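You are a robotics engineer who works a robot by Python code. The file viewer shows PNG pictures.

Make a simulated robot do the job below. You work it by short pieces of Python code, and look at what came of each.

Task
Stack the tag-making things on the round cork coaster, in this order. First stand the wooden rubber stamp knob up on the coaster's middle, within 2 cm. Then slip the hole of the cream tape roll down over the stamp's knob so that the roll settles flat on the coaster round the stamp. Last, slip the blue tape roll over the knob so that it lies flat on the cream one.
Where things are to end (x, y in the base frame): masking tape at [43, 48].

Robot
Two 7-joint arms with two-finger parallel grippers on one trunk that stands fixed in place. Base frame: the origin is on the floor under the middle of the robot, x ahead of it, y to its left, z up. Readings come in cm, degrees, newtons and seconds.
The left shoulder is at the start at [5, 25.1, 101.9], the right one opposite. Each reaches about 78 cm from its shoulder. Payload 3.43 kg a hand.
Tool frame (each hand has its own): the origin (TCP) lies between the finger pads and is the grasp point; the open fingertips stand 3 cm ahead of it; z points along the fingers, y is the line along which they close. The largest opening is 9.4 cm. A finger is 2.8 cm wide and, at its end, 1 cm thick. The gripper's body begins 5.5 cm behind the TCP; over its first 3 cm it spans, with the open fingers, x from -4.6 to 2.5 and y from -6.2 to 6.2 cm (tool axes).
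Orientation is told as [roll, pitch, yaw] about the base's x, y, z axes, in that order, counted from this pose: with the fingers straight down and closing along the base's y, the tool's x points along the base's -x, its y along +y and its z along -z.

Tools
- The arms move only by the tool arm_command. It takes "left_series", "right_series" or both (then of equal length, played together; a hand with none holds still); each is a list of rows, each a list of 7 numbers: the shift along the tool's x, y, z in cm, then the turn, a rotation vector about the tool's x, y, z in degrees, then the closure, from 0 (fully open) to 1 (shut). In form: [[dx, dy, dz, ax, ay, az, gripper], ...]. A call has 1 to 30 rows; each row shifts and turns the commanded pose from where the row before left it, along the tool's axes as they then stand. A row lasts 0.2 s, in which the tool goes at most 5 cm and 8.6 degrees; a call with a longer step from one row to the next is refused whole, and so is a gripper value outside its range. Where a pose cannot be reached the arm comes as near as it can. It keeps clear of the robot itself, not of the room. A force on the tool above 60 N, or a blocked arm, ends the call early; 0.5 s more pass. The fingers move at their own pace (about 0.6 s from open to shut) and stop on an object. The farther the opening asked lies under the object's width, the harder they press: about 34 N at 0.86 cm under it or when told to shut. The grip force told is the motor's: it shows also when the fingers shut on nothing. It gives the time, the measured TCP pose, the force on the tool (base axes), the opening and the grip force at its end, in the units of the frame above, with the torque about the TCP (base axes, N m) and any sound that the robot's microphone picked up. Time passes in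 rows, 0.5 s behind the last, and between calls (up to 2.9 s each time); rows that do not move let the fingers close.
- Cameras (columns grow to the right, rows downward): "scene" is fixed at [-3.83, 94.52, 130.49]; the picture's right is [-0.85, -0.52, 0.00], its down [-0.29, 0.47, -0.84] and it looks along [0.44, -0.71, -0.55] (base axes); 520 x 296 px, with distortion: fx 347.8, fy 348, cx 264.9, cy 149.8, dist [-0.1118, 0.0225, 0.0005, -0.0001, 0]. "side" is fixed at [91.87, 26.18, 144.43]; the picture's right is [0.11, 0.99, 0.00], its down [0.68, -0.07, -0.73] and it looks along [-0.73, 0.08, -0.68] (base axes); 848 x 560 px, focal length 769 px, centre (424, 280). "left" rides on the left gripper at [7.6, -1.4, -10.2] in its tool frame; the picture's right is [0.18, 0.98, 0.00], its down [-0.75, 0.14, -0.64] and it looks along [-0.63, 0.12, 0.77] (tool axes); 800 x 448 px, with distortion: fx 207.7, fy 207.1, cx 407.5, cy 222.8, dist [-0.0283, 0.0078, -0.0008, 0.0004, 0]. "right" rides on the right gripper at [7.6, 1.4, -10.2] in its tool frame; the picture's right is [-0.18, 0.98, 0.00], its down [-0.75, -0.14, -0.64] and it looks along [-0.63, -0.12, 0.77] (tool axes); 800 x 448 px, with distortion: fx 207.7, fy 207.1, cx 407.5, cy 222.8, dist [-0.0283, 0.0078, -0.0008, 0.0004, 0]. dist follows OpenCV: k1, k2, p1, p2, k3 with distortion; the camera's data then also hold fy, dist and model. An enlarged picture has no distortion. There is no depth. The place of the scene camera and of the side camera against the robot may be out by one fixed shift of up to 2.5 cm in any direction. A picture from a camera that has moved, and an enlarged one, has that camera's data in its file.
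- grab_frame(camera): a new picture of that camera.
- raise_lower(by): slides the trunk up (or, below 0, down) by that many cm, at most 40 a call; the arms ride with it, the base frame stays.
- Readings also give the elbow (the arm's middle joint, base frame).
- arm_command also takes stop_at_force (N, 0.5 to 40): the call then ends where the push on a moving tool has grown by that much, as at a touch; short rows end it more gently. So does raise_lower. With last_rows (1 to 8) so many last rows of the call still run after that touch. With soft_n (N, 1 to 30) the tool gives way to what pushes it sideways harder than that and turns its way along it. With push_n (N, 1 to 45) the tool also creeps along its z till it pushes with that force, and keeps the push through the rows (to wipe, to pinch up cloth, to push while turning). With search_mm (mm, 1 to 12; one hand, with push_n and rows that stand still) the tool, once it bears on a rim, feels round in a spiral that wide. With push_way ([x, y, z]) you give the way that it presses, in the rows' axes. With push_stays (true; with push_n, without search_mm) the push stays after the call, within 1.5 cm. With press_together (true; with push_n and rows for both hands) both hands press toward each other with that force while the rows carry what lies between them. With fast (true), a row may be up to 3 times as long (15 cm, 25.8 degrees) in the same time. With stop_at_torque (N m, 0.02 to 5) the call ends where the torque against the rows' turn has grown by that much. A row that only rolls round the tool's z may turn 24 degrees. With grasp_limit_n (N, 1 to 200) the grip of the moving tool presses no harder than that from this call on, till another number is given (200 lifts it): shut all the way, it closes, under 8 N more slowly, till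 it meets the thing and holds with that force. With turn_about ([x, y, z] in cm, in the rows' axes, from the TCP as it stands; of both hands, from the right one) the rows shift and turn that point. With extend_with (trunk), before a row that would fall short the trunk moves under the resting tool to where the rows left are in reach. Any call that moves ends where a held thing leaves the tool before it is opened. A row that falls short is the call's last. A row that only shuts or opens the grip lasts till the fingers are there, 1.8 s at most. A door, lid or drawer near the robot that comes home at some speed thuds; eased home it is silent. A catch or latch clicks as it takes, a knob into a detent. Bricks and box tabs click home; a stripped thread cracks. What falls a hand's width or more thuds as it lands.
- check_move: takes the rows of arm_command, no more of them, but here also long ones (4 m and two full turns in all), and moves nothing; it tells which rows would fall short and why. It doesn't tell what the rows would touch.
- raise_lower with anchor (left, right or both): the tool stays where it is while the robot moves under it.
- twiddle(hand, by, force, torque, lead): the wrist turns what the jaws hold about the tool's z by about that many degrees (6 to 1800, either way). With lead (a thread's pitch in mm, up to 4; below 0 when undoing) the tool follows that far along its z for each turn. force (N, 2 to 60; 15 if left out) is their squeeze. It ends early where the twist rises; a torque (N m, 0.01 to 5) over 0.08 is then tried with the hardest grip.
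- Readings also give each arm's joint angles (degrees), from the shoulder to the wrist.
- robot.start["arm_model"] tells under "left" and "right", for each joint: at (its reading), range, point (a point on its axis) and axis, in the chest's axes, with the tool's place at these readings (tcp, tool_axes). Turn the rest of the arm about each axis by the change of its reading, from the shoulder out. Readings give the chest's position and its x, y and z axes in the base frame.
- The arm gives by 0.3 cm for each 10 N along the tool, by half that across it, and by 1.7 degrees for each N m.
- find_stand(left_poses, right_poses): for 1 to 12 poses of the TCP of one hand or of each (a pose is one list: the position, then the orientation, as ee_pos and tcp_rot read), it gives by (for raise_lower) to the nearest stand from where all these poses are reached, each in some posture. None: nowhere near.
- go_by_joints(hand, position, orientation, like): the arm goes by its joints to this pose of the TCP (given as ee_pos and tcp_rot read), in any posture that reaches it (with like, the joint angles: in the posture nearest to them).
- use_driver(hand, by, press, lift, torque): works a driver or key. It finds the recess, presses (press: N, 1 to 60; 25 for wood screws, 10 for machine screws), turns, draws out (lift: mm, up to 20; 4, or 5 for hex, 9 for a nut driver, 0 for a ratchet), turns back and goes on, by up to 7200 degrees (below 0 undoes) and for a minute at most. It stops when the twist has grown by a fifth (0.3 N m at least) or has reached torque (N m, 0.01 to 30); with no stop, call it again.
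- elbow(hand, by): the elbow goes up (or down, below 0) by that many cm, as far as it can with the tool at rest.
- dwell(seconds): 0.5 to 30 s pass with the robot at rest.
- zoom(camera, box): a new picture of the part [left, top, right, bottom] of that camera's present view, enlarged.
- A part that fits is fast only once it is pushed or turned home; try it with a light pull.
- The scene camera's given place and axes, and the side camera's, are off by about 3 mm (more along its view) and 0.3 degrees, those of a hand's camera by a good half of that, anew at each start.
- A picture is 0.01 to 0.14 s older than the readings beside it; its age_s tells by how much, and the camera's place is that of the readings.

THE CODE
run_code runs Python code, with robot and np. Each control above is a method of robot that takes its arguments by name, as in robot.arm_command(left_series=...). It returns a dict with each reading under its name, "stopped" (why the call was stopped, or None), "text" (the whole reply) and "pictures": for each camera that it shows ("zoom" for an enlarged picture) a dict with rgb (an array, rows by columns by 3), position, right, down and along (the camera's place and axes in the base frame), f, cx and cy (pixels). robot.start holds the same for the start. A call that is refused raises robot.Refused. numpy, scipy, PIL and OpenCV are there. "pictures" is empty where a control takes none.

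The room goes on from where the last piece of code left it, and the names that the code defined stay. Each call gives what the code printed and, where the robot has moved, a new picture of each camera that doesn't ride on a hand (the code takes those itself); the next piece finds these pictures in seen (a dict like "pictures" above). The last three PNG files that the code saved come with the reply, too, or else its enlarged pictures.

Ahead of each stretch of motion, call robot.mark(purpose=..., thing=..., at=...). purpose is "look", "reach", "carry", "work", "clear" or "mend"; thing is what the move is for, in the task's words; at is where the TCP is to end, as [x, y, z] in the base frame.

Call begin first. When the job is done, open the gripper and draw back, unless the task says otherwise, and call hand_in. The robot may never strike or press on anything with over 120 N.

Request:
begin()

```text
The code runs in /workdir/runs/start0.
clock: 0.0
left_ee_pos: [31.85, 34.85, 105.43]
left_tcp_rot: [0.0, 0.0, 0.1]
left_wrist_force: [-0.3, 0.6, 0.1]
left_torque: [-0.03, 0.05, 0.0]
left_gripper_width: 9.39
left_finger_force: 0.0
left_joint angles: [0.3, 126.0, 24.7, 111.5, 132.5, -95.9, 31.9]
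left_elbow: [6.37, 48.99, 120.3]
right_ee_pos: [34.04, 3.1, 103.01]
right_tcp_rot: [0.0, -0.1, 0.0]
right_wrist_force: [-0.2, -0.5, -0.4]
right_torque: [0.01, 0.01, 0.01]
right_gripper_width: 9.4
right_finger_force: 0.1
right_joint angles: [112.6, 2.7, -75.9, 87.2, -67.3, 105.1, -89.6]
right_elbow: [32.08, -24.38, 113.65]
trunk travel left (down, up): [-23.5, 19.7]
chest position: [-0.01, 0.01, 101.88]
chest axes: [[1.0, 0.0, 0.0], [0.0, 1.0, 0.0], [0.0, 0.0, 1.0]]
at 0 s; pictures: scene, side
```

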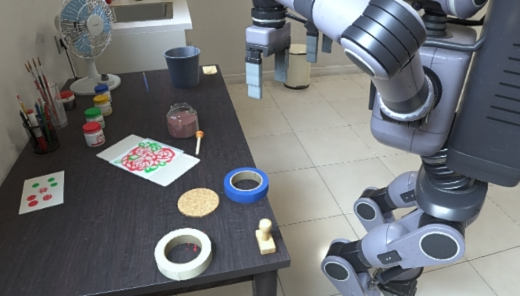

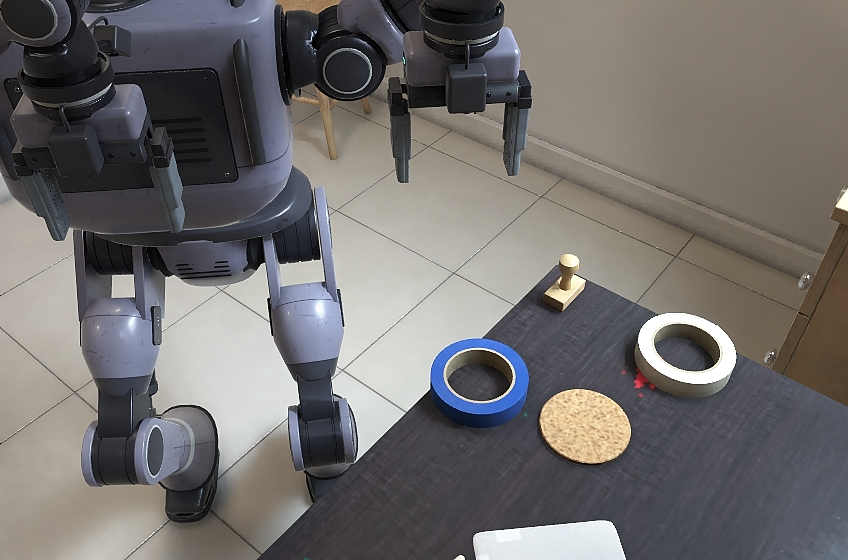

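```python
from PIL import Image
import cv2
print(robot.start.keys())
for k,v in robot.start['pictures'].items():
    print(k,{a:b for a,b in v.items() if a!='rgb'})
def save(p,n):
    Image.fromarray(np.asarray(p['rgb']).astype(np.uint8)).save(n)
z1=robot.zoom(camera='side',box=[520,240,620,320]); print(z1['text']); z1=z1['pictures']['zoom']; save(z1,'z1.png')
z2=robot.zoom(camera='side',box=[410,290,750,480])['pictures']['zoom']; save(z2,'z2.png')
l0=robot.grab_frame(camera='left')['pictures']['left']; save(l0,'l0.png')
print({a:b for a,b in z1.items() if a!='rgb'}, z1['rgb'].shape)
print({a:b for a,b in l0.items() if a!='rgb'})
```

```text
dict_keys(['stopped', 'text', 'clock', 'left_ee_pos', 'left_tcp_rot', 'left_wrist_force', 'left_torque', 'left_gripper_width', 'left_finger_force', 'left_joint angles', 'left_elbow', 'right_ee_pos', 'right_tcp_rot', 'right_wrist_force', 'right_torque', 'right_gripper_width', 'right_finger_force', 'right_joint angles', 'right_elbow', 'trunk travel left (down, up)', 'chest position', 'chest axes', 'pictures', 'arm_model'])
scene {'position': array([ -3.83,  94.52, 130.49]), 'right': array([-0.853 , -0.5219,  0.    ]), 'down': array([-0.287 ,  0.4691, -0.8352]), 'along': array([ 0.4359, -0.7125, -0.5499]), 'f': 347.8, 'cx': 264.9, 'cy': 149.8, 'fy': 348.0, 'dist': array([-1.118e-01,  2.250e-02,  5.000e-04, -1.000e-04,  0.000e+00]), 'model': 'radial', 'age_s': 0.022}
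right {'position': array([ 26.25,   4.47, 113.34]), 'right': array([0.1863, 0.9825, 0.0027]), 'down': array([ 0.752 , -0.1443,  0.6432]), 'along': array([ 0.6324, -0.1177, -0.7657]), 'f': 207.7, 'cx': 407.5, 'cy': 222.8, 'fy': 207.1, 'dist': array([-0.0283,  0.0078, -0.0008,  0.0004,  0.    ]), 'model': 'radial', 'age_s': 0.036}
left {'position': array([ 23.99,  33.62, 115.7 ]), 'right': array([-0.1856,  0.9827, -0.0013]), 'down': array([0.7527, 0.143 , 0.6426]), 'along': array([ 0.6316,  0.1183, -0.7662]), 'f': 207.7, 'cx': 407.5, 'cy': 222.8, 'fy': 207.1, 'dist': array([-0.0283,  0.0078, -0.0008,  0.0004,  0.    ]), 'model': 'radial', 'age_s': 0.028}
side {'position': array([ 91.87,  26.18, 144.43]), 'right': array([0.1081, 0.9941, 0.    ]), 'down': array([ 0.6772, -0.0736, -0.7321]), 'along': array([-0.7278,  0.0791, -0.6812]), 'f': 769.3, 'cx': 424.0, 'cy': 280.0, 'age_s': 0.036}
7.00 times; it has an f, cx and cy of its own
{'position': array([ 91.87,  26.18, 144.43]), 'right': array([0.1081, 0.9941, 0.    ]), 'down': array([ 0.6772, -0.0736, -0.7321]), 'along': array([-0.7278,  0.0791, -0.6812]), 'f': 5385.1, 'cx': -598.0, 'cy': 280.0, 'age_s': 0.036} (560, 848, 3)
{'position': array([ 23.99,  33.62, 115.7 ]), 'right': array([-0.1856,  0.9827, -0.0013]), 'down': array([0.7527, 0.143 , 0.6426]), 'along': array([ 0.6316,  0.1183, -0.7662]), 'f': 207.7, 'cx': 407.5, 'cy': 222.8, 'fy': 207.1, 'dist': array([-0.0283,  0.0078, -0.0008,  0.0004,  0.    ]), 'model': 'radial', 'age_s': 0.028}
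at 0 s; pictures: z1.png, z2.png, l0.png
```

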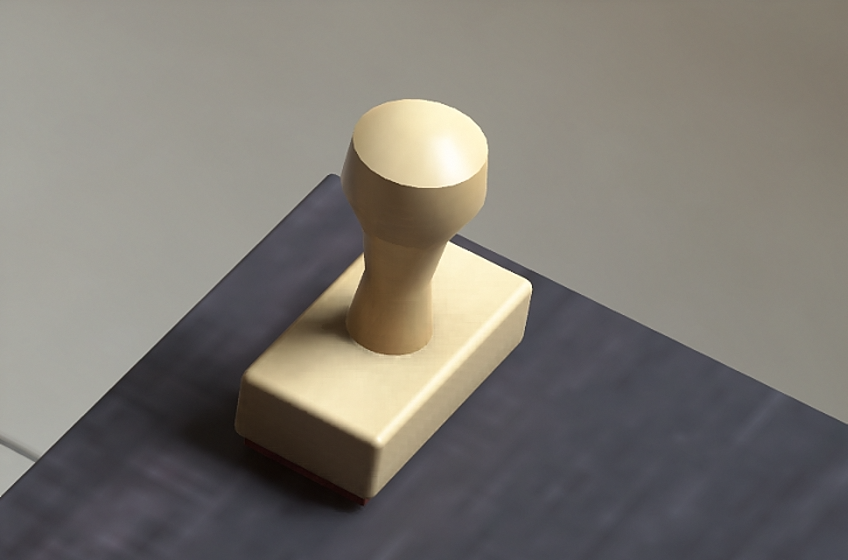

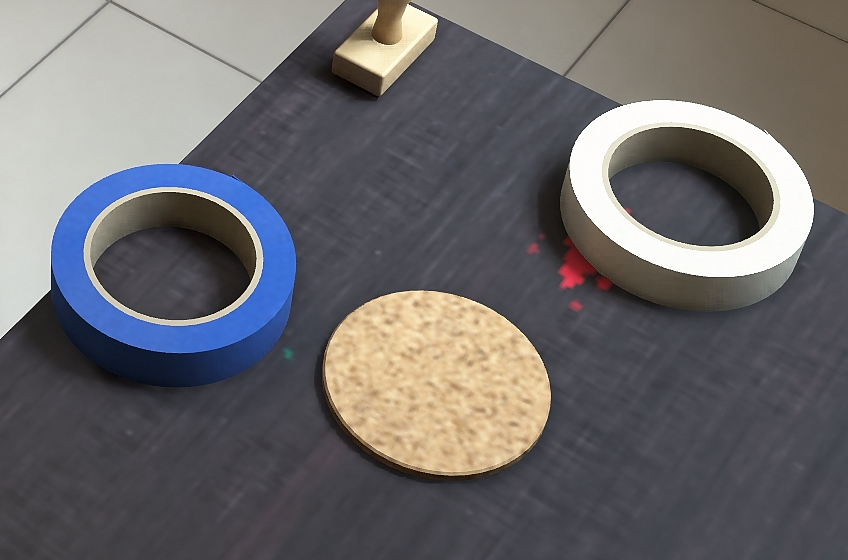

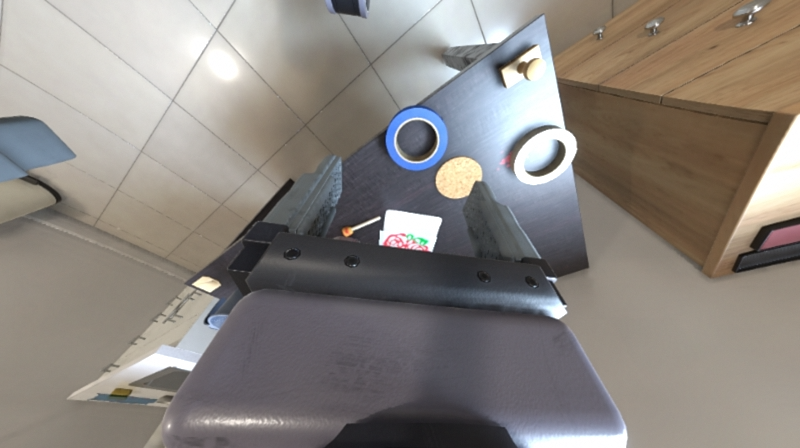

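```python
zl1=robot.zoom(camera='left',box=[370,90,600,215])['pictures']['zoom']; save(zl1,'zl1.png')
zl2=robot.zoom(camera='left',box=[455,10,595,100])['pictures']['zoom']; save(zl2,'zl2.png')
r0=robot.grab_frame(camera='right')['pictures']['right']; save(r0,'r0.png')
for z in (zl1,zl2): print({a:b for a,b in z.items() if a!='rgb'}, z['rgb'].shape)
```

```text
{'position': array([ 23.99,  33.62, 115.7 ]), 'right': array([-0.1856,  0.9827, -0.0013]), 'down': array([0.7527, 0.143 , 0.6426]), 'along': array([ 0.6316,  0.1183, -0.7662]), 'f': 708.2, 'cx': 129.3, 'cy': 469.1, 'age_s': 0.028} (448, 800, 3)
{'position': array([ 23.99,  33.62, 115.7 ]), 'right': array([-0.1856,  0.9827, -0.0013]), 'down': array([0.7527, 0.143 , 0.6426]), 'along': array([ 0.6316,  0.1183, -0.7662]), 'f': 991.2, 'cx': -172.0, 'cy': 1040.7, 'age_s': 0.028} (448, 800, 3)
at 0 s; pictures: zl1.png, zl2.png, r0.png
```

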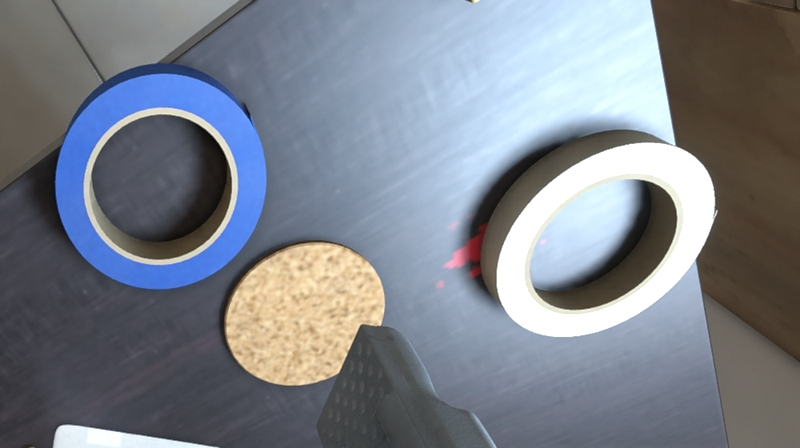

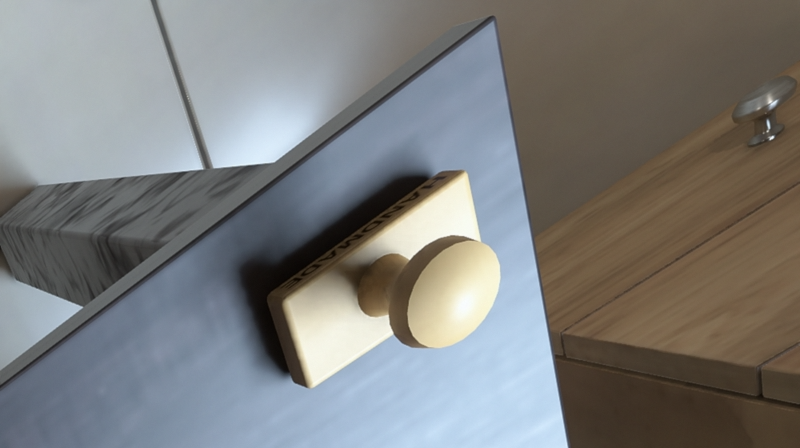

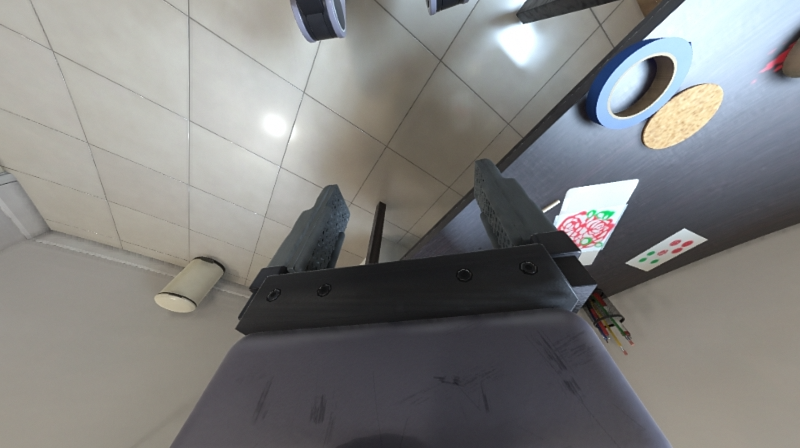

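```python
zr1=robot.zoom(camera='right',box=[560,20,780,160])['pictures']['zoom']; save(zr1,'zr1.png')
zs1=robot.zoom(camera='scene',box=[140,155,300,290])['pictures']['zoom']; save(zs1,'zs1.png')
zs2=robot.zoom(camera='scene',box=[230,210,310,270])['pictures']['zoom']; save(zs2,'zs2.png')
for z in (zr1,zs1,zs2): print({a:b for a,b in z.items() if a!='rgb'}, z['rgb'].shape)
```

```text
{'position': array([ 26.25,   4.47, 113.34]), 'right': array([0.1863, 0.9825, 0.0027]), 'down': array([ 0.752 , -0.1443,  0.6432]), 'along': array([ 0.6324, -0.1177, -0.7657]), 'f': 641.4, 'cx': -416.7, 'cy': 641.7, 'age_s': 0.036} (448, 800, 3)
{'position': array([ -3.83,  94.52, 130.49]), 'right': array([-0.853 , -0.5219,  0.    ]), 'down': array([-0.287 ,  0.4691, -0.8352]), 'along': array([ 0.4359, -0.7125, -0.5499]), 'f': 736.1, 'cx': 358.6, 'cy': -11.1, 'age_s': 0.022} (295, 520, 3)
{'position': array([ -3.83,  94.52, 130.49]), 'right': array([-0.853 , -0.5219,  0.    ]), 'down': array([-0.287 ,  0.4691, -0.8352]), 'along': array([ 0.4359, -0.7125, -0.5499]), 'f': 1667.2, 'cx': 234.9, 'cy': -289.4, 'age_s': 0.022} (295, 520, 3)
at 0 s; pictures: zr1.png, zs1.png, zs2.png
```

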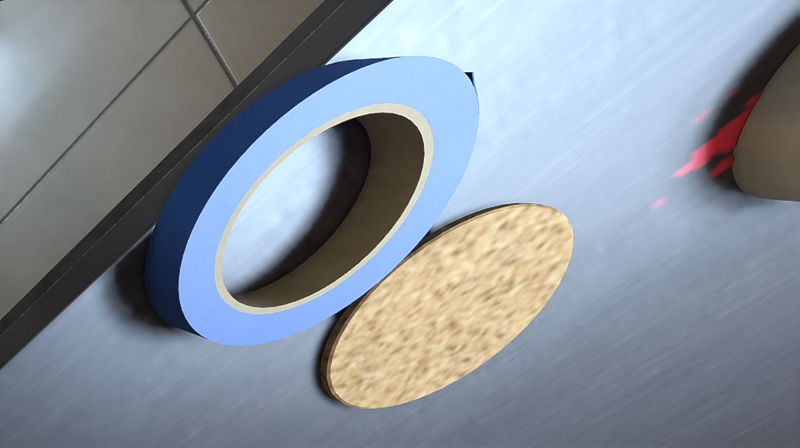

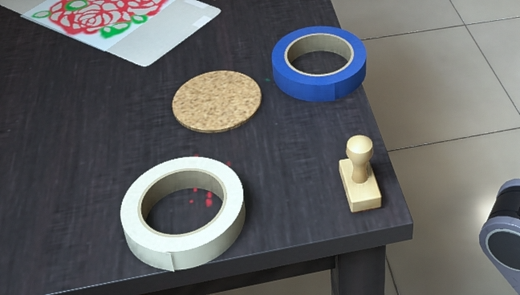

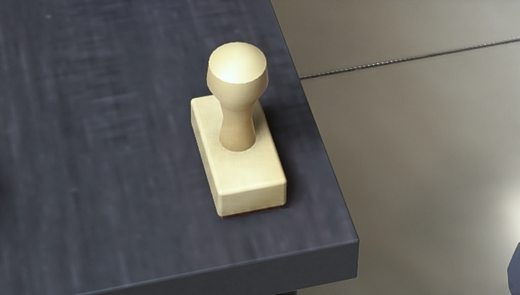

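```python
from scipy.optimize import least_squares
from scipy import ndimage as ndi
def ray(p,u,v):
    u=np.atleast_1d(np.array(u,float));v=np.atleast_1d(np.array(v,float))
    if 'dist' in p:
        K=np.array([[p['f'],0,p['cx']],[0,p.get('fy',p['f']),p['cy']],[0,0,1]])
        n=cv2.undistortPoints(np.stack([u,v],1).reshape(-1,1,2),K,np.array(p['dist'])).reshape(-1,2); x,y=n[:,0],n[:,1]
    else:
        x=(u-p['cx'])/p['f']; y=(v-p['cy'])/p['f']
    return x[:,None]*p['right']+y[:,None]*p['down']+p['along']
def onz(p,u,v,z,sh=np.zeros(3)):
    d=ray(p,u,v); o=p['position']+sh
    t=(z-o[2])/d[:,2]
    return o+t[:,None]*d
def proj(p,P,sh=np.zeros(3)):
    P=np.atleast_2d(P)-(p['position']+sh)
    x=P@p['right']/(P@p['along']); y=P@p['down']/(P@p['along'])
    if 'dist' in p:
        k1,k2,p1,p2,k3=p['dist']; r2=x*x+y*y; s=1+k1*r2+k2*r2*r2+k3*r2**3
        x,y=x*s+2*p1*x*y+p2*(r2+2*x*x), y*s+p1*(r2+2*y*y)+2*p2*x*y
    return np.stack([p['cx']+p['f']*x,p['cy']+p.get('fy',p['f'])*y],1)
def tri(obs):
    A=np.zeros((3,3));b=np.zeros(3);L=[]
    for ob in obs:
        p,u,v=ob[:3]; o=p['position']+(ob[3] if len(ob)>3 else 0)
        d=ray(p,u,v)[0]; d/=np.linalg.norm(d); M=np.eye(3)-np.outer(d,d); A+=M;b+=M@o;L.append((M,o))
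    X=np.linalg.solve(A,b)
    return X,[round(float(np.linalg.norm(M@(X-o))),2) for M,o in L]
def fitc(P):
    f=lambda q: np.hypot(P[:,0]-q[0],P[:,1]-q[1])-q[2]
    r=least_squares(f,[P[:,0].mean(),P[:,1].mean(),4],loss='soft_l1',f_scale=0.03)
    return r.x, np.median(np.abs(f(r.x)))
def contour_at(mask,seed,which='outer'):
    lab,n=ndi.label(mask); m=(lab==lab[seed[1],seed[0]])
    assert lab[seed[1],seed[0]]>0
    cs,h=cv2.findContours(m.astype(np.uint8),cv2.RETR_CCOMP,cv2.CHAIN_APPROX_NONE)
    cs=sorted(cs,key=cv2.contourArea,reverse=True)
    return cs[0 if which=='outer' else 1].reshape(-1,2)
def bluem(p):
    a=p['rgb'].astype(int); return (a[...,2]-a[...,0]>45)
def corkm(p):
    a=cv2.GaussianBlur(p['rgb'],(3,3),0).astype(int); return ndi.binary_fill_holes((a[...,0]-a[...,2]>30)&(a[...,0]>135))
C={}
C['blue_in']={'l':(zl1,contour_at(bluem(zl1),(160,88),'inner')),'r':(zr1,contour_at(bluem(zr1),(440,90),'inner')),'side':(z2,contour_at(bluem(z2),(170,175),'inner')),'scene':(zs1,contour_at(bluem(zs1),(320,82),'inner'))}
C['cork']={'l':(zl1,contour_at(corkm(zl1),(300,310))),'r':(zr1,contour_at(corkm(zr1),(450,310))),'side':(z2,contour_at(corkm(z2),(440,380))),'scene':(zs1,contour_at(corkm(zs1),(216,100)))}
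for k in C:
    for z in (70,72,74,76,78,80):
        print(k,z,[(n,)+tuple(np.round(np.r_[fitc(onz(p,c[:,0],c[:,1],z))],2).tolist()) for n,(p,c) in C[k].items()])
```

```text
blue_in 70 [('l', 38.72, 38.33, 4.89, 0.01), ('r', 38.96, 44.7, 5.04, 0.01), ('side', 30.39, 39.84, 4.54, 0.01), ('scene', 40.54, 32.09, 4.6, 0.04)]
blue_in 72 [('l', 38.08, 38.13, 4.68, 0.01), ('r', 38.38, 42.84, 4.81, 0.01), ('side', 32.04, 39.47, 4.42, 0.01), ('scene', 39.07, 34.15, 4.45, 0.04)]
blue_in 74 [('l', 37.43, 37.92, 4.46, 0.01), ('r', 37.79, 40.99, 4.57, 0.01), ('side', 33.69, 39.1, 4.3, 0.01), ('scene', 37.6, 36.22, 4.3, 0.04)]
blue_in 76 [('l', 36.79, 37.71, 4.25, 0.01), ('r', 37.2, 39.13, 4.34, 0.01), ('side', 35.34, 38.74, 4.17, 0.01), ('scene', 36.14, 38.28, 4.14, 0.03)]
blue_in 78 [('l', 36.14, 37.51, 4.04, 0.01), ('r', 36.62, 37.27, 4.11, 0.01), ('side', 37.0, 38.37, 4.05, 0.01), ('scene', 34.67, 40.35, 3.99, 0.03)]
blue_in 80 [('l', 35.5, 37.3, 3.82, 0.01), ('r', 36.03, 35.42, 3.88, 0.01), ('side', 38.65, 38.0, 3.93, 0.01), ('scene', 33.2, 42.41, 3.84, 0.03)]
cork 70 [('l', 45.55, 50.29, 5.56, 0.04), ('r', 46.11, 55.12, 5.68, 0.03), ('side', 39.32, 51.03, 5.29, 0.02), ('scene', 46.18, 45.96, 5.3, 0.04)]
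cork 72 [('l', 44.61, 49.56, 5.32, 0.03), ('r', 45.19, 52.79, 5.42, 0.03), ('side', 40.73, 50.37, 5.15, 0.02), ('scene', 44.52, 47.57, 5.13, 0.04)]
cork 74 [('l', 43.66, 48.83, 5.07, 0.03), ('r', 44.28, 50.45, 5.16, 0.03), ('side', 42.14, 49.7, 5.01, 0.02), ('scene', 42.87, 49.17, 4.95, 0.04)]
cork 76 [('l', 42.72, 48.1, 4.83, 0.03), ('r', 43.36, 48.11, 4.9, 0.03), ('side', 43.56, 49.03, 4.86, 0.02), ('scene', 41.22, 50.78, 4.78, 0.04)]
cork 78 [('l', 41.78, 47.37, 4.59, 0.03), ('r', 42.44, 45.77, 4.64, 0.03), ('side', 44.97, 48.36, 4.72, 0.02), ('scene', 39.56, 52.38, 4.6, 0.04)]
cork 80 [('l', 40.83, 46.64, 4.34, 0.03), ('r', 41.53, 43.44, 4.37, 0.02), ('side', 46.38, 47.69, 4.58, 0.02), ('scene', 37.91, 53.99, 4.43, 0.03)]
at 0 s; pictures: none, as the robot has not moved
```

```python
print(robot.start['arm_model']['left'])
zf=robot.zoom(camera='side',box=[370,55,550,195])['pictures']['zoom']; save(zf,'zf.png')
zf2=robot.zoom(camera='scene',box=[225,25,315,105])['pictures']['zoom']; save(zf2,'zf2.png')
zf3=robot.zoom(camera='left',box=[220,130,580,330])['pictures']['zoom']; save(zf3,'zf3.png')
```

```text
{'at': [0.33, 125.96, 24.67, 111.5, 132.49, -95.93, 31.91], 'range': [[-66.0, 170.0], [-23.0, 147.0], [-147.0, 147.0], [2.0, 144.0], [-164.0, 164.0], [-115.0, 115.0], [-172.0, 172.0]], 'point': [[5.0, 18.67, 0.0], [5.0, 25.11, 0.0], [4.97, 32.34, 5.24], [6.71, 48.71, 18.16], [15.16, 45.2, 20.46], [31.7, 34.93, 22.5], [31.71, 34.93, 17.0]], 'axis': [[0.0, -1.0, 0.0], [1.0, 0.0, 0.0057], [0.0034, -0.8094, -0.5872], [0.4217, 0.5336, -0.7331], [-0.8449, 0.5248, -0.104], [-0.5276, -0.8495, -0.0005], [-0.0008, 0.0, 1.0]], 'slides': [False, False, False, False, False, False, False], 'tcp': [31.72, 34.93, 3.5], 'tool_axes': [[-1.0, -0.0012, -0.0008], [-0.0012, 1.0, 0.0],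 [0.0008, 0.0, -1.0]]}
at 0 s; pictures: zf.png, zf2.png, zf3.png
```

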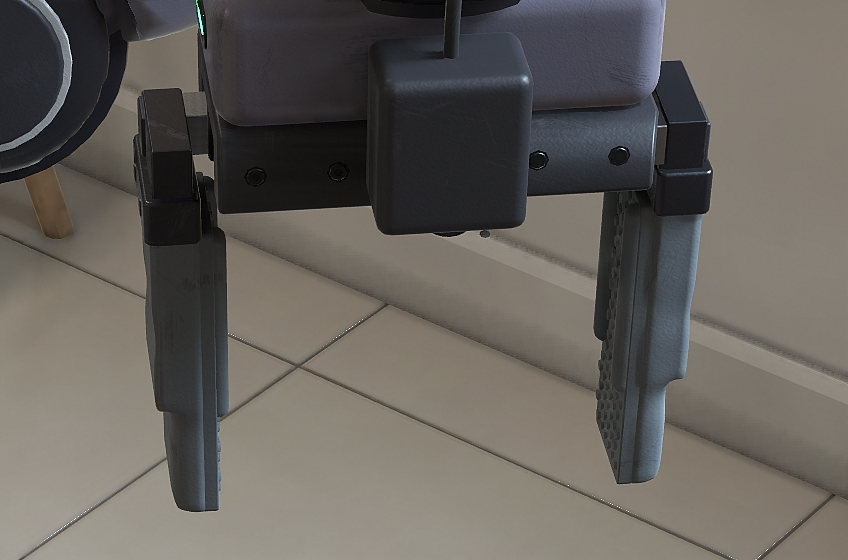

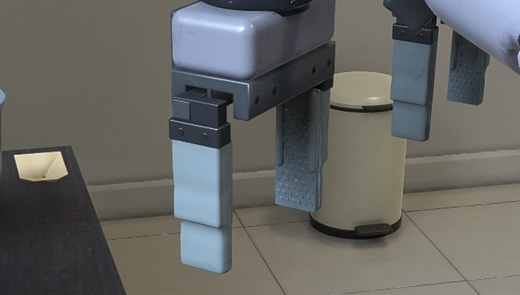

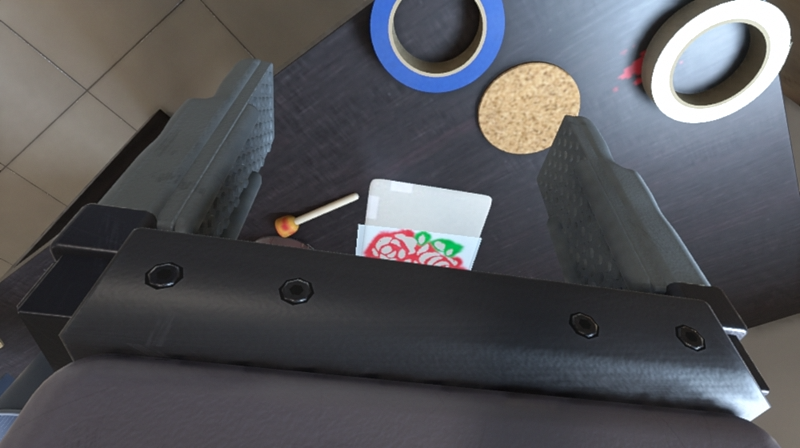

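```python
from scipy.spatial.transform import Rotation as Rot
def circ(c,r,th): return np.stack([c[0]+r*np.cos(th),c[1]+r*np.sin(th),np.full_like(th,c[2])],1)
def edgepts(p,c,r,w=0.1,n=90,thr=4):
    th=np.linspace(0,2*np.pi,n,endpoint=False); rs=np.linspace(-w,w,41); img=cv2.GaussianBlur(p['rgb'].astype(np.float32),(0,0),0.6); out=[]
    for t in th:
        uv=proj(p,np.array([[c[0]+(r+d)*np.cos(t),c[1]+(r+d)*np.sin(t),c[2]] for d in rs]))
        if uv.min()<2 or uv[:,0].max()>img.shape[1]-3 or uv[:,1].max()>img.shape[0]-3: continue
        s=np.stack([ndi.map_coordinates(img[...,k],[uv[:,1],uv[:,0]],order=1) for k in range(3)],1)
        st=np.linalg.norm(uv[1]-uv[0])
        g=np.linalg.norm(ndi.gaussian_filter1d(s,max(1,0.5/st),axis=0,order=1,mode='nearest'),axis=1)/st
        i=g.argmax()
        if 2<i<38 and g[i]>thr: out.append(uv[i])
    return np.array(out)
def refine(p,pts,z,ws=(0.2,0.12)):
    pts=np.array(pts,float)
    for w in ws:
        q,_=fitc(onz(p,pts[:,0],pts[:,1],z)); pts=edgepts(p,(q[0],q[1],z),q[2],w)
    P=onz(p,pts[:,0],pts[:,1],z); q,e=fitc(P)
    k=np.abs(np.hypot(P[:,0]-q[0],P[:,1]-q[1])-q[2])<max(0.04,3*e)
    return pts[k],q,e
E={}
init={
'blue_in':(77.8,{n:(p,c) for n,(p,c) in C['blue_in'].items()}),
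'cork':(76,{n:(p,c) for n,(p,c) in C['cork'].items()}),
'blue_hole':(77.8,{'l':(zl1,[(160,114),(92,186),(160,259),(231,186)]),'side':(z2,[(174,192),(90,256),(174,320),(257,257)]),'r':(zr1,[(385,112),(424,150),(222,275),(255,307)])}),
'blue_out':(77.8,{'l':(zl1,[(160,73),(55,186),(160,289),(267,180)]),'side':(z2,[(170,164),(51,256),(174,352),(296,260)]),'r':(zr1,[(420,56),(479,105),(179,290),(240,345)])}),
'cream_out':(77.8,{'l':(zl1,[(650,142),(715,200),(560,337),(496,280)]),'side':(z2,[(668,100),(570,170),(715,276),(814,205)]),'scene':(zs1,[(190,157),(120,212),(175,251),(243,195)])}),
'cream_hole':(77.8,{'l':(zl1,[(635,180),(678,218),(575,310),(531,270)]),'side':(z2,[(676,127),(609,174),(707,246),(774,200)]),'scene':(zs1,[(186,170),(140,208),(180,235),(225,196)])}),
}
for k,(z,d) in init.items():
    E[k]={}
    for n,(p,c) in d.items():
        pts,q,e=refine(p,c,z); E[k][n]=(p,pts); print(k,n,len(pts),q.round(2),round(e,3))
# points
PT={
'cA':{'l':(zl2,283,301),'side':(z1,243,376),'scene':None},
'cB':{'l':(zl2,310,387),'side':(z1,379,444),'scene':(zs2,192,99)},
'cC':{'side':(z1,531,283),'scene':(zs2,219,194)},
'cD':{'l':(zl2,466,172),'scene':(zs2,286,182)},
'tab':{'l':(zl2,495,17),'side':(z1,332,173),'scene':(zs2,358,240)},
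'red':{'l':(zl1,440,285),'side':(z2,576,306),'r':(zr1,658,204)},
'knob':{'l':(zl2,453,294),'side':(z1,420,144),'scene':(zs2,238,63)},
}
cams=['l','r','side','scene']
def adj(p,x):
    R=Rot.from_rotvec(np.radians(x[3:])).as_matrix(); q=dict(p)
    q['position']=p['position']+x[:3]
    for a in ('right','down','along'): q[a]=R@p[a]
    return q
ck=list(E); pk=list(PT)
x0=np.zeros(24).tolist()
for k in ck:
    p,pts=E[k]['l']; q,_=fitc(onz(p,pts[:,0],pts[:,1],init[k][0])); x0+=[q[0],q[1],init[k][0],q[2]]
for k in pk: x0+=tri([o for o in PT[k].values() if o])[0].tolist()
def res(x):
    r=[]; cx={n:x[6*i:6*i+6] for i,n in enumerate(cams)}
    for n in cams:
        s=(0.18,0.18) if n in('l','r') else (1.5,0.3)
        r+=list(cx[n][:3]/s[0])+list(cx[n][3:]/s[1])
    j=24
    for k in ck:
        c=x[j:j+4]; j+=4
        for n,(p,pts) in E[k].items():
            P=onz(adj(p,cx[n]),pts[:,0],pts[:,1],c[2]); r+=list((np.hypot(P[:,0]-c[0],P[:,1]-c[1])-c[3])/(0.2 if n=='scene' else 0.1))
    for k in pk:
        X=x[j:j+3]; j+=3
        for n,o in PT[k].items():
            if o:
                p=adj(o[0],cx[n]); r+=list((proj(p,X)[0]-o[1:])/p['f']*((X-p['position'])@p['along'])/0.08)
    return np.array(r)
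S=least_squares(res,x0,loss='soft_l1'); x=S.x
cov=np.linalg.inv(S.jac.T@S.jac); sd=np.sqrt(np.diag(cov))
CX={n:x[6*i:6*i+6] for i,n in enumerate(cams)}
for n in cams: print(n,CX[n].round(2))
j=24
for k in ck: print(k,x[j:j+4].round(2),sd[j:j+4].round(2)); j+=4
for k in pk: print(k,x[j:j+3].round(2)); j+=3
```

```text
blue_in l 90 [36.21 37.53  4.05] 0.001
blue_in r 90 [36.68 37.46  4.11] 0.006
blue_in side 90 [36.83 38.41  4.04] 0.005
blue_in scene 90 [34.82 40.13  3.99] 0.004
cork l 70 [42.73 48.14  4.87] 0.017
cork r 79 [43.39 48.17  4.9 ] 0.014
cork side 81 [43.56 49.03  4.88] 0.022
cork scene 90 [41.24 50.73  4.83] 0.009
blue_hole l 89 [36.21 37.53  3.73] 0.005
blue_hole side 90 [36.83 38.4   3.74] 0.004
blue_hole r 90 [36.67 37.45  3.8 ] 0.004
blue_out l 90 [36.21 37.53  5.52] 0.005
blue_out side 84 [36.83 38.41  5.52] 0.01
blue_out r 87 [36.67 37.46  5.61] 0.009
cream_out l 88 [34.68 62.16  5.53] 0.005
cream_out side 88 [35.29 63.06  5.53] 0.012
cream_out scene 86 [33.37 64.34  5.44] 0.009
cream_hole l 90 [34.68 62.15  3.73] 0.006
cream_hole side 90 [35.29 63.05  3.74] 0.006
cream_hole scene 90 [33.36 64.34  3.67] 0.006
l [ 0.   -0.04  0.17  0.09 -0.14 -0.08]
r [-0.02  0.07 -0.25 -0.03  0.21  0.08]
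side [ 0.39 -0.85  0.77 -0.05 -0.11  0.12]
scene [ 0.58 -0.97  1.12  0.02 -0.05 -0.05]
blue_in [36.5  37.58 77.44  4.11] [0.18 0.21 0.4  0.04]
cork [43.22 48.41 75.5   4.95] [0.22 0.29 0.41 0.04]
blue_hole [36.49 37.58 77.43  3.79] [0.18 0.21 0.4  0.03]
blue_out [36.49 37.58 77.43  5.6 ] [0.18 0.21 0.4  0.05]
cream_out [34.98 62.54 77.53  5.6 ] [0.19 0.4  0.4  0.05]
cream_hole [34.97 62.54 77.52  3.78] [0.19 0.4  0.4  0.03]
cA [23.63 48.1  76.8 ]
cB [25.59 50.11 76.77]
cC [21.75 53.95 76.76]
cD [19.75 52.   76.77]
tab [16.37 51.69 74.94]
red [39.65 56.   75.07]
knob [22.65 51.02 81.32]
at 0 s; pictures: none, as the robot has not moved
```

```python
R0=np.diag([-1.,1,-1])
def Rof(rpy): return Rot.from_euler('xyz',rpy,degrees=True).as_matrix()@R0
st={'p':np.array(robot.start['left_ee_pos'],float),'R':Rof(robot.start['left_tcp_rot']),'g':0.0}
def gw(w): return float(np.clip(1-w/9.4,0,1))
def bez(P,n=300):
    from math import comb
    P=np.array(P,float); m=len(P)-1; t=np.linspace(0,1,n)[:,None]
    return sum(comb(m,i)*(1-t)**(m-i)*t**i*P[i] for i in range(m+1))
def plan(ctrl,rpy=None,g=None,step=3.5,n=None,gspan=(0,0.8),rspan=(0,0.9)):
    B=bez([st['p']]+list(ctrl)); s=np.r_[0,np.cumsum(np.linalg.norm(np.diff(B,axis=0),axis=1))]
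    R1=st['R'] if rpy is None else Rof(rpy); rv=Rot.from_matrix(st['R'].T@R1).as_rotvec()
    if n is None: n=int(max(2,np.ceil(s[-1]/step*1.5),np.ceil(np.degrees(np.linalg.norm(rv))/8*1.5/(rspan[1]-rspan[0]))))
    g=st['g'] if g is None else g
    rows=[];p=st['p'];R=st['R']
    for i in range(1,n+1):
        t=i/n; u=3*t*t-2*t**3
        q=np.array([np.interp(u*s[-1],s,B[:,k]) for k in range(3)])
        Rn=st['R']@Rot.from_rotvec(rv*np.clip((u-rspan[0])/(rspan[1]-rspan[0]),0,1)).as_matrix()
        gg=st['g']+(g-st['g'])*np.clip((u-gspan[0])/(gspan[1]-gspan[0]),0,1)
        rows.append([float(a) for a in np.r_[R.T@(q-p),Rot.from_matrix(R.T@Rn).as_rotvec(degrees=True),gg]]); p=q;R=Rn
    return rows
def run(rows,**kw):
    r=robot.arm_command(left_series=rows,**kw)
    st['p']=np.array(r['left_ee_pos'],float); st['R']=Rof(r['left_tcp_rot']); st['g']=rows[-1][6]
    print('\n'.join(l for l in r['text'].split('\n') if not l.startswith(('right_','chest axes','trunk'))))
    return r
print('cabinet foot',onz(l0,[565,712],[82,277],0).round(0))
rows=plan([[22.68,51.03,99],[22.68,51.03,87]],rpy=[0,0,-45],g=gw(5.5))
print(len(rows),robot.check_move(left_series=rows)['text'])
print(robot.find_stand(left_poses=[[22.68,51.03,81,0,0,-45],[43.2,48.4,81.5,0,0,-45],[38.3,65.9,78.5,0,0,-45],[46.5,51.7,79,0,0,-45],[33.2,34.3,78.5,0,0,-45],[39.9,45.1,81,0,0,-45]])['text'])
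```

```text
cabinet foot [[ 21. 108.   0.]
 [132. 351.   0.]]
13 every row is in reach
by: 0.0
at 0 s; pictures: scene, side
```

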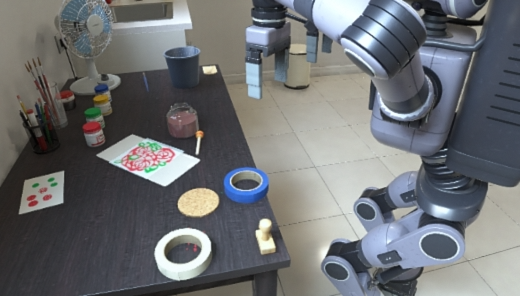

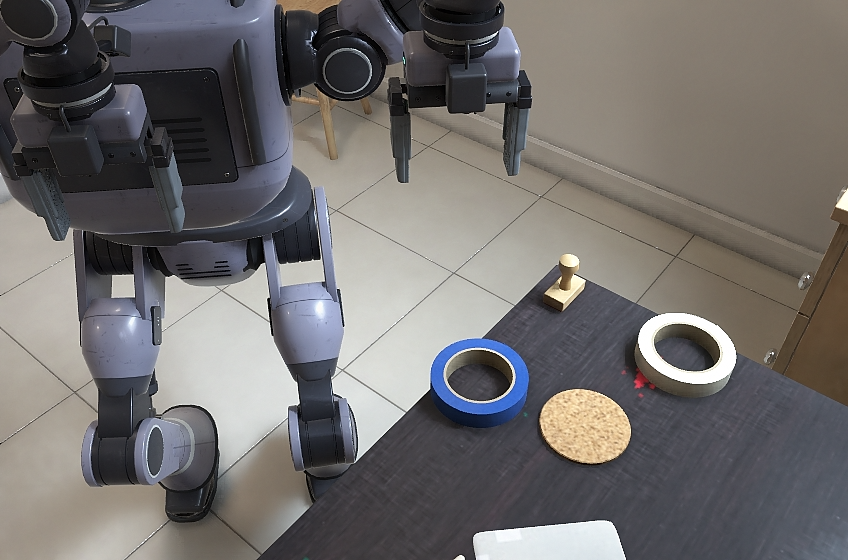

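```python
robot.mark(purpose='reach',thing='wooden rubber stamp',at=[22.68,51.03,81])
r=run(rows)
l1=robot.grab_frame(camera='left')['pictures']['left']; save(l1,'l1.png')
def zoomat(cam,full,P,half,sh=np.zeros(3)):
    u,v=proj(full,P,sh)[0]; H,W=full['rgb'].shape[:2]; hw=half*W/H
    b=[max(0,u-hw),max(0,v-half),min(W,u+hw),min(H,v+half)]
    return robot.zoom(camera=cam,box=[int(a) for a in b])['pictures']['zoom']
zl3=zoomat('left',l1,[22.68,51.03,79],50); save(zl3,'zl3.png')
print(proj(adj(zl3,CX['l']),[[22.65,51.02,81.32],[23.63,48.1,76.8],[25.59,50.11,76.77],[21.75,53.95,76.76],[19.75,52,76.77]]).round(0))
```

```text
clock: 3.1
left_ee_pos: [22.51, 50.95, 86.88]
left_tcp_rot: [0.3, 0.1, -44.9]
left_wrist_force: [0.5, -0.2, 0.6]
left_torque: [0.0, 0.01, -0.01]
left_gripper_width: 5.58
left_finger_force: 0.0
left_joint angles: [54.5, 121.7, -60.6, 122.9, 103.9, -78.8, -40.4]
left_elbow: [-5.89, 51.47, 110.94]
left joints allow a turn about the tool's z of: [130.0, -230.0]
chest position: [-0.01, 0.01, 101.9]
[[401. 270.]
 [325. 280.]
 [437. 296.]
 [489.  68.]
 [360.  41.]]
at 3 s; pictures: scene, side, l1.png, zl3.png
```

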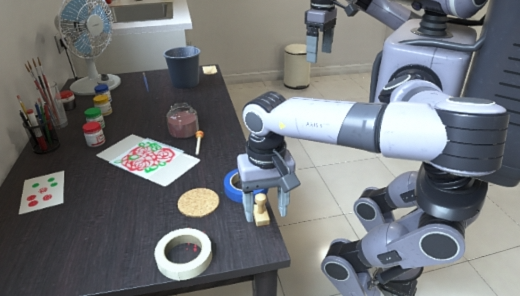

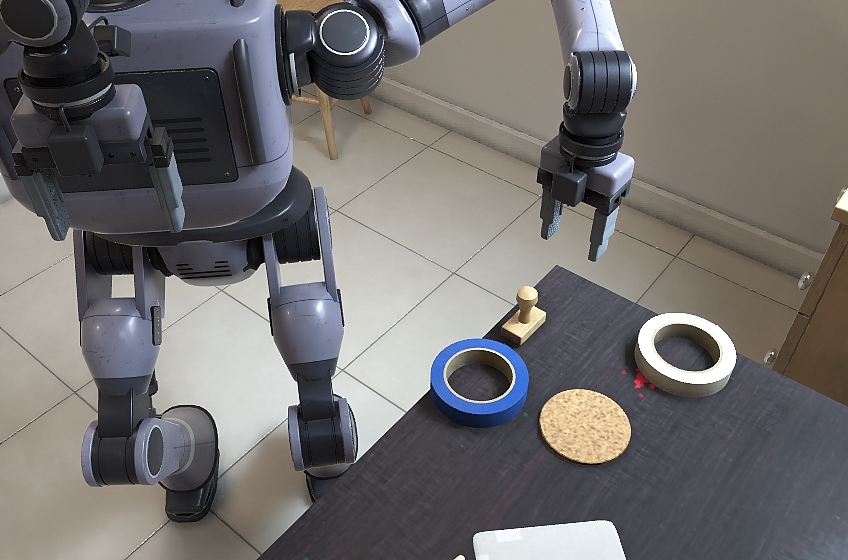

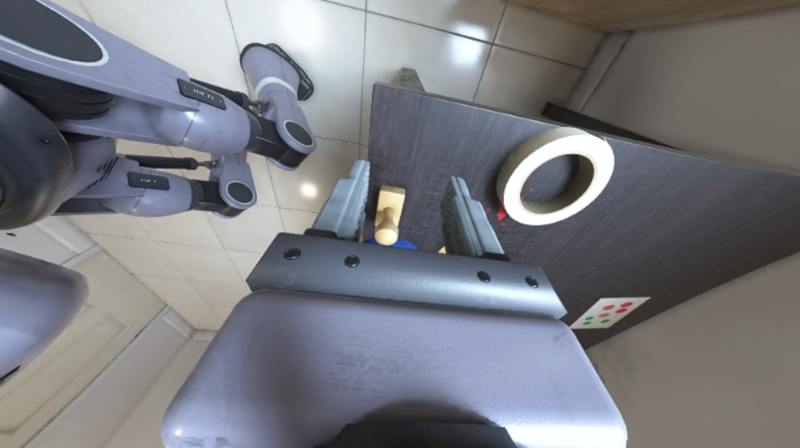

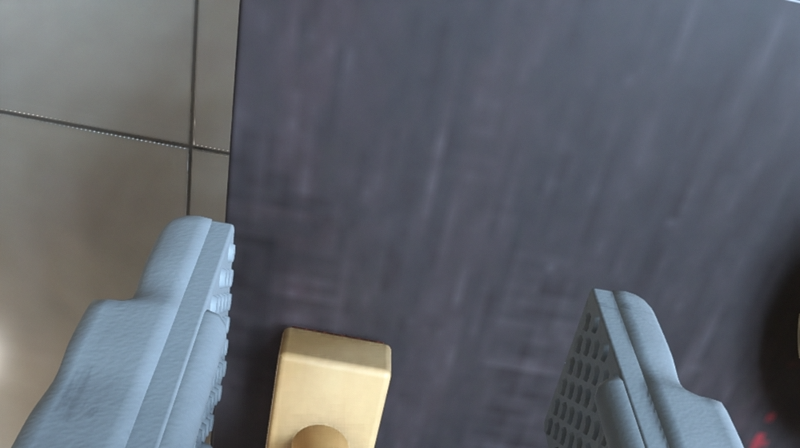

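```python
print(r['text'])
z3=robot.zoom(camera='side',box=[475,275,575,355])['pictures']['zoom']; save(z3,'z3.png')
zl4=robot.zoom(camera='left',box=[320,175,460,255])['pictures']['zoom']; save(zl4,'zl4.png')
zs3=robot.zoom(camera='scene',box=[222,180,302,240])['pictures']['zoom']; save(zs3,'zs3.png')
zl5=robot.zoom(camera='left',box=[450,115,660,235])['pictures']['zoom']
zl6=robot.zoom(camera='left',box=[330,55,440,115])['pictures']['zoom']
z4=robot.zoom(camera='side',box=[410,290,750,480])['pictures']['zoom']
for nm,c,rr in (('cream',(34.98,62.54,77.53),5.6),('blue',(36.49,37.58,77.43),5.6),('cork',(43.22,48.41,75.5),4.95)):
    p=adj(z4,CX['side']); pts,q,e=refine(p,proj(p,circ(c,rr,np.linspace(0,6,8))),c[2]); print(nm,len(pts),q.round(2),e)
for rr in (5.6,3.78):
    p=adj(zl5,CX['l']); pts,q,e=refine(p,proj(p,circ((34.98,62.54,77.53),rr,np.linspace(0,6,8))),77.53,ws=(0.4,0.2,0.12)); print('cream l',len(pts),q.round(2),e)
    E['cream_out' if rr>5 else 'cream_hole']['l2']=(zl5,pts)
```

```text
clock: 3.1
left_ee_pos: [22.51, 50.95, 86.88]
left_tcp_rot: [0.3, 0.1, -44.9]
left_wrist_force: [0.5, -0.2, 0.6]
left_torque: [0.0, 0.01, -0.01]
left_gripper_width: 5.58
left_finger_force: 0.0
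left_joint angles: [54.5, 121.7, -60.6, 122.9, 103.9, -78.8, -40.4]
left_elbow: [-5.89, 51.47, 110.94]
right_ee_pos: [34.04, 3.1, 103.01]
right_tcp_rot: [0.0, -0.1, 0.0]
right_wrist_force: [-0.5, 0.6, 0.8]
right_torque: [-0.02, -0.03, 0.02]
right_gripper_width: 9.4
right_finger_force: 0.0
right_joint angles: [112.6, 2.7, -75.9, 87.2, -67.4, 105.0, -89.6]
right_elbow: [32.08, -24.38, 113.65]
left joints allow a turn about the tool's z of: [130.0, -230.0]
trunk travel left (down, up): [-23.5, 19.7]
chest position: [-0.01, 0.01, 101.9]
chest axes: [[1.0, 0.0, 0.0], [0.0, 1.0, 0.0], [0.0, 0.0, 1.0]]
cream 89 [34.98 62.54  5.6 ] 0.007192624704539519
blue 86 [36.49 37.58  5.59] 0.00796266339248497
cork 75 [43.23 48.42  4.96] 0.017482033601820213
cream l 88 [35.03 62.59  5.63] 0.00718249749006139
cream l 90 [35.03 62.59  3.81] 0.004629477291302031
at 3 s; pictures: z3.png, zl4.png, zs3.png
```

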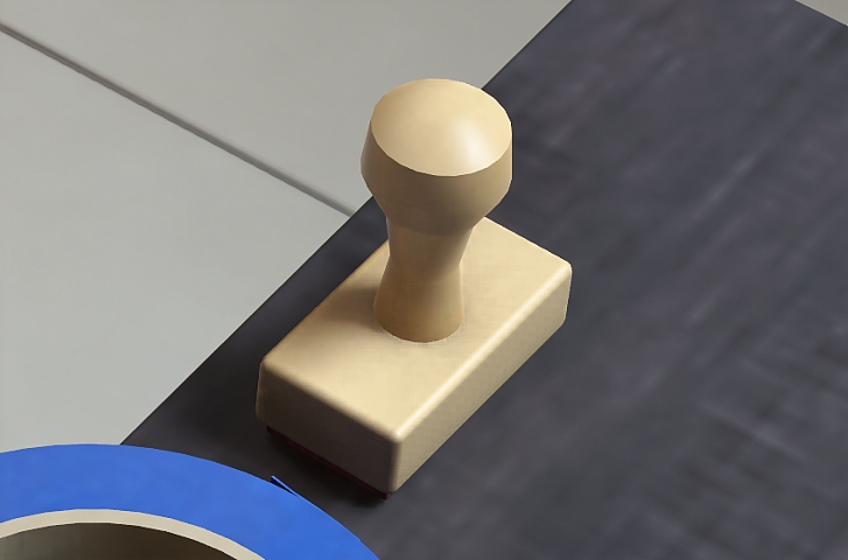

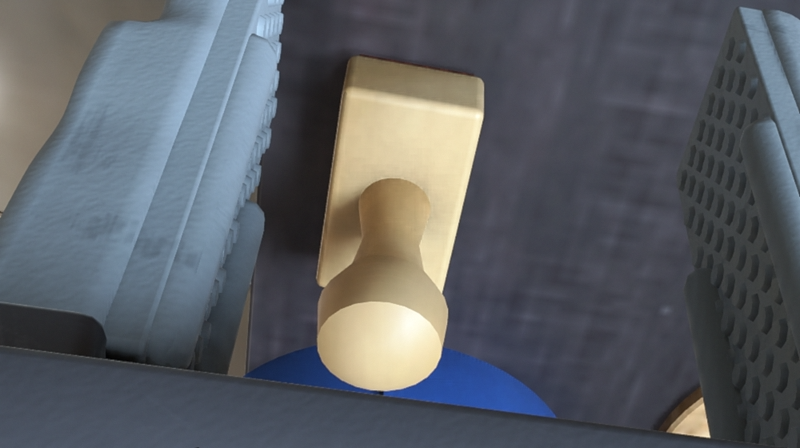

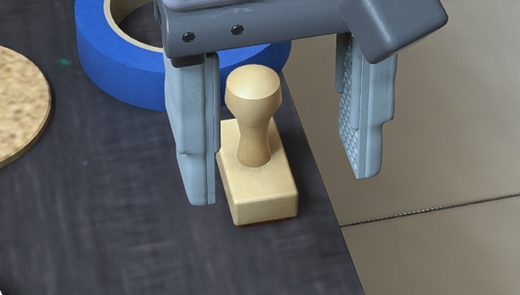

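```python
a=adj(z3,CX['side']); b=adj(zl4,CX['l']); c=adj(zs3,CX['scene'])
print('knob',tri([(a,441.5,128),(b,380,346),(c,253.5,82)]))
print('C',tri([(a,570,265),(b,483,110),(c,232,204)]))
print('A',tri([(a,262,364),(b,318,284)]))
Q=onz(a,[262,398,570],[364,438,265],76.78); print(Q.round(2),(Q[0]+Q[2])/2,np.degrees(np.arctan2(*(Q[1]-Q[2])[[1,0]])))
for p,pts in ((a,[(371,122),(440,176),(512,133),(445,80)]),(b,[(318,343),(378,301),(442,350),(382,391)])):
    pts,q,e=refine(p,pts,81.35,ws=(0.1,0.06)); print(q.round(2),e)
```

```text
knob (array([27.75820873, 44.66465148, 81.15893466]), [0.03, 0.05, 0.03])
C (array([26.89943141, 47.70622587, 76.56200575]), [0.14, 0.13, 0.13])
A (array([28.58768697, 41.71084342, 76.50840639]), [0.02, 0.02])
[[28.83 41.63 76.78]
 [30.8  43.65 76.78]
 [27.02 47.52 76.78]] [27.92329875 44.57337375 76.78      ] -45.63740304601988
[27.89 44.58  1.2 ] 0.0042002466853992
[27.63 44.81  1.21] 0.003320398752401865
at 3 s; pictures: none, as the robot has not moved
```

```python
robot.mark(purpose='reach',thing='wooden rubber stamp',at=[27.76,44.67,80.7])
r=run(plan([[27.76,44.67,86.5],[27.76,44.67,80.7]],rpy=[0,0,-45],step=2.5))
l2=robot.grab_frame(camera='left')['pictures']['left']
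zl7=zoomat('left',l2,[27.76,44.67,79],70); save(zl7,'zl7.png')
z5=robot.zoom(camera='side',box=[455,240,595,360])['pictures']['zoom']; save(z5,'z5.png')
print(proj(zl7,[27.76,44.67,81.16]))
```

```text
clock: 4.9
left_ee_pos: [27.63, 44.73, 80.83]
left_tcp_rot: [-0.4, -0.1, -44.9]
left_wrist_force: [0.6, 0.3, -0.9]
left_torque: [0.02, 0.02, -0.02]
left_gripper_width: 5.58
left_finger_force: 0.0
left_joint angles: [46.1, 104.9, -57.5, 125.9, 92.8, -75.5, -21.2]
left_elbow: [1.39, 54.55, 107.23]
left joints allow a turn about the tool's z of: [150.0, -190.0]
chest position: [-0.01, 0.01, 101.9]
[[401.29027352 287.1492141 ]]
at 5 s; pictures: scene, side, zl7.png, z5.png
```

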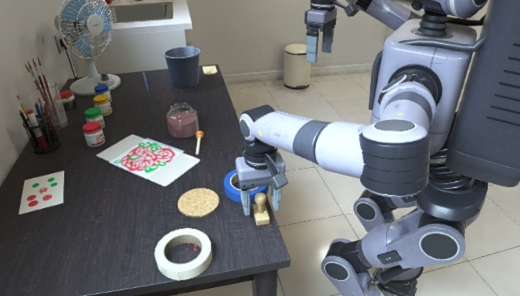

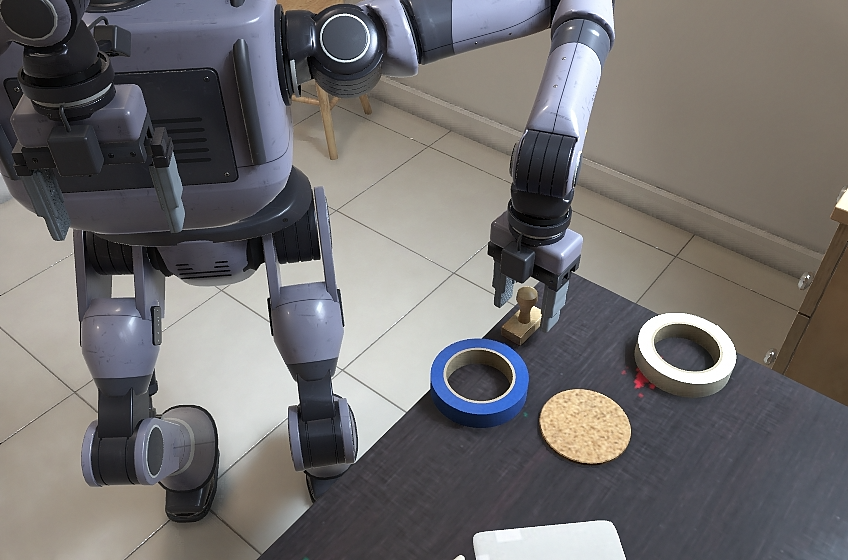

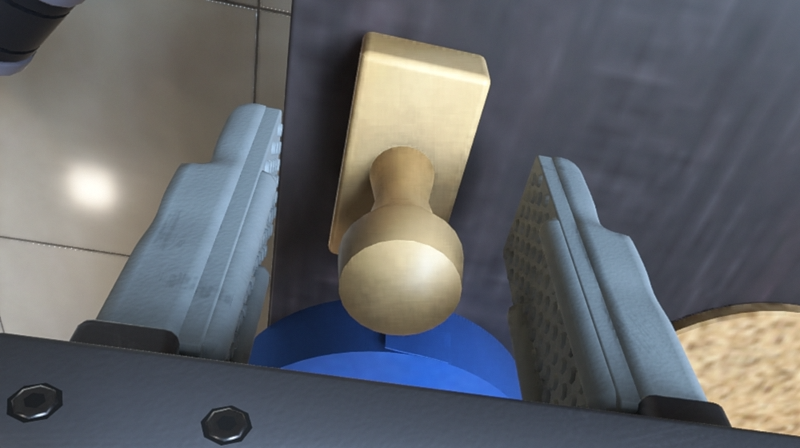

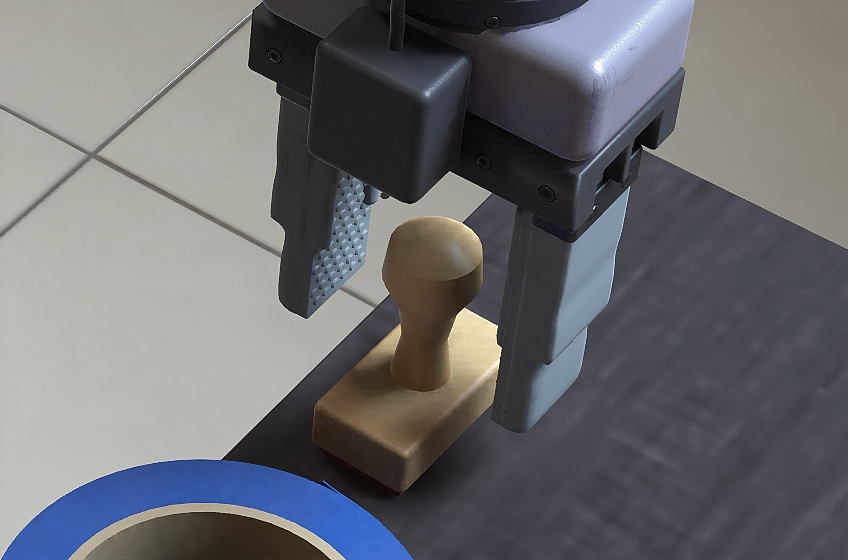

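```python
r=run([[0,0,0,0,0,0,1]],grasp_limit_n=20)
assert 2.0<r['left_gripper_width']<3.0
robot.mark(purpose='carry',thing='wooden rubber stamp',at=[43.1,48.45,81.3])
r=run(plan([[27.7,44.7,90],[43.1,48.45,90],[43.1,48.45,82.6]],rpy=[-0.4,-0.1,-45],step=3))
l3=robot.grab_frame(camera='left')['pictures']['left']
zl8=zoomat('left',l3,[43.2,48.4,76],65); save(zl8,'zl8.png')
z6=robot.zoom(camera='side',box=[510,340,670,475])['pictures']['zoom']; save(z6,'z6.png')
for p in (adj(zl8,CX['l']),zl8,adj(z6,CX['side'])):
    pts,q,e=refine(p,proj(p,circ((43.2,48.4,75.3),4.97,np.linspace(0,6,8))),75.3,ws=(0.4,0.2,0.12)); print(len(pts),q.round(2),e)
```

```text
clock: 6.9
left_ee_pos: [27.68, 44.58, 80.98]
left_tcp_rot: [-0.4, -0.1, -44.9]
left_wrist_force: [0.0, -0.3, 0.6]
left_mean force: [0.12, -0.1, 0.1]
left_torque: [0.01, 0.0, 0.0]
left_gripper_width: 2.5
left_finger_force: 20.0
left_joint angles: [46.2, 104.9, -57.4, 126.0, 92.9, -75.6, -21.2]
left_elbow: [1.39, 54.55, 107.23]
left joints allow a turn about the tool's z of: [150.0, -190.0]
chest position: [-0.01, 0.01, 101.9]
clock: 9.6
left_ee_pos: [43.22, 48.58, 82.28]
left_tcp_rot: [-0.4, -0.2, -44.9]
left_wrist_force: [0.7, -0.4, -0.8]
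left_torque: [-0.01, 0.01, 0.0]
left_gripper_width: 2.44
left_finger_force: 19.7
left_joint angles: [55.4, 70.5, -45.9, 87.9, 78.9, -100.4, -32.9]
left_elbow: [15.11, 52.65, 96.6]
left joints allow a turn about the tool's z of: [140.0, -210.0]
chest position: [-0.01, 0.02, 101.87]
53 [43.28 48.38  5.01] 0.01026912384849954
52 [43.18 48.44  4.97] 0.006442607972258596
65 [43.11 48.44  5.  ] 0.006816099128771569
at 10 s; pictures: scene, side, zl8.png, z6.png
```

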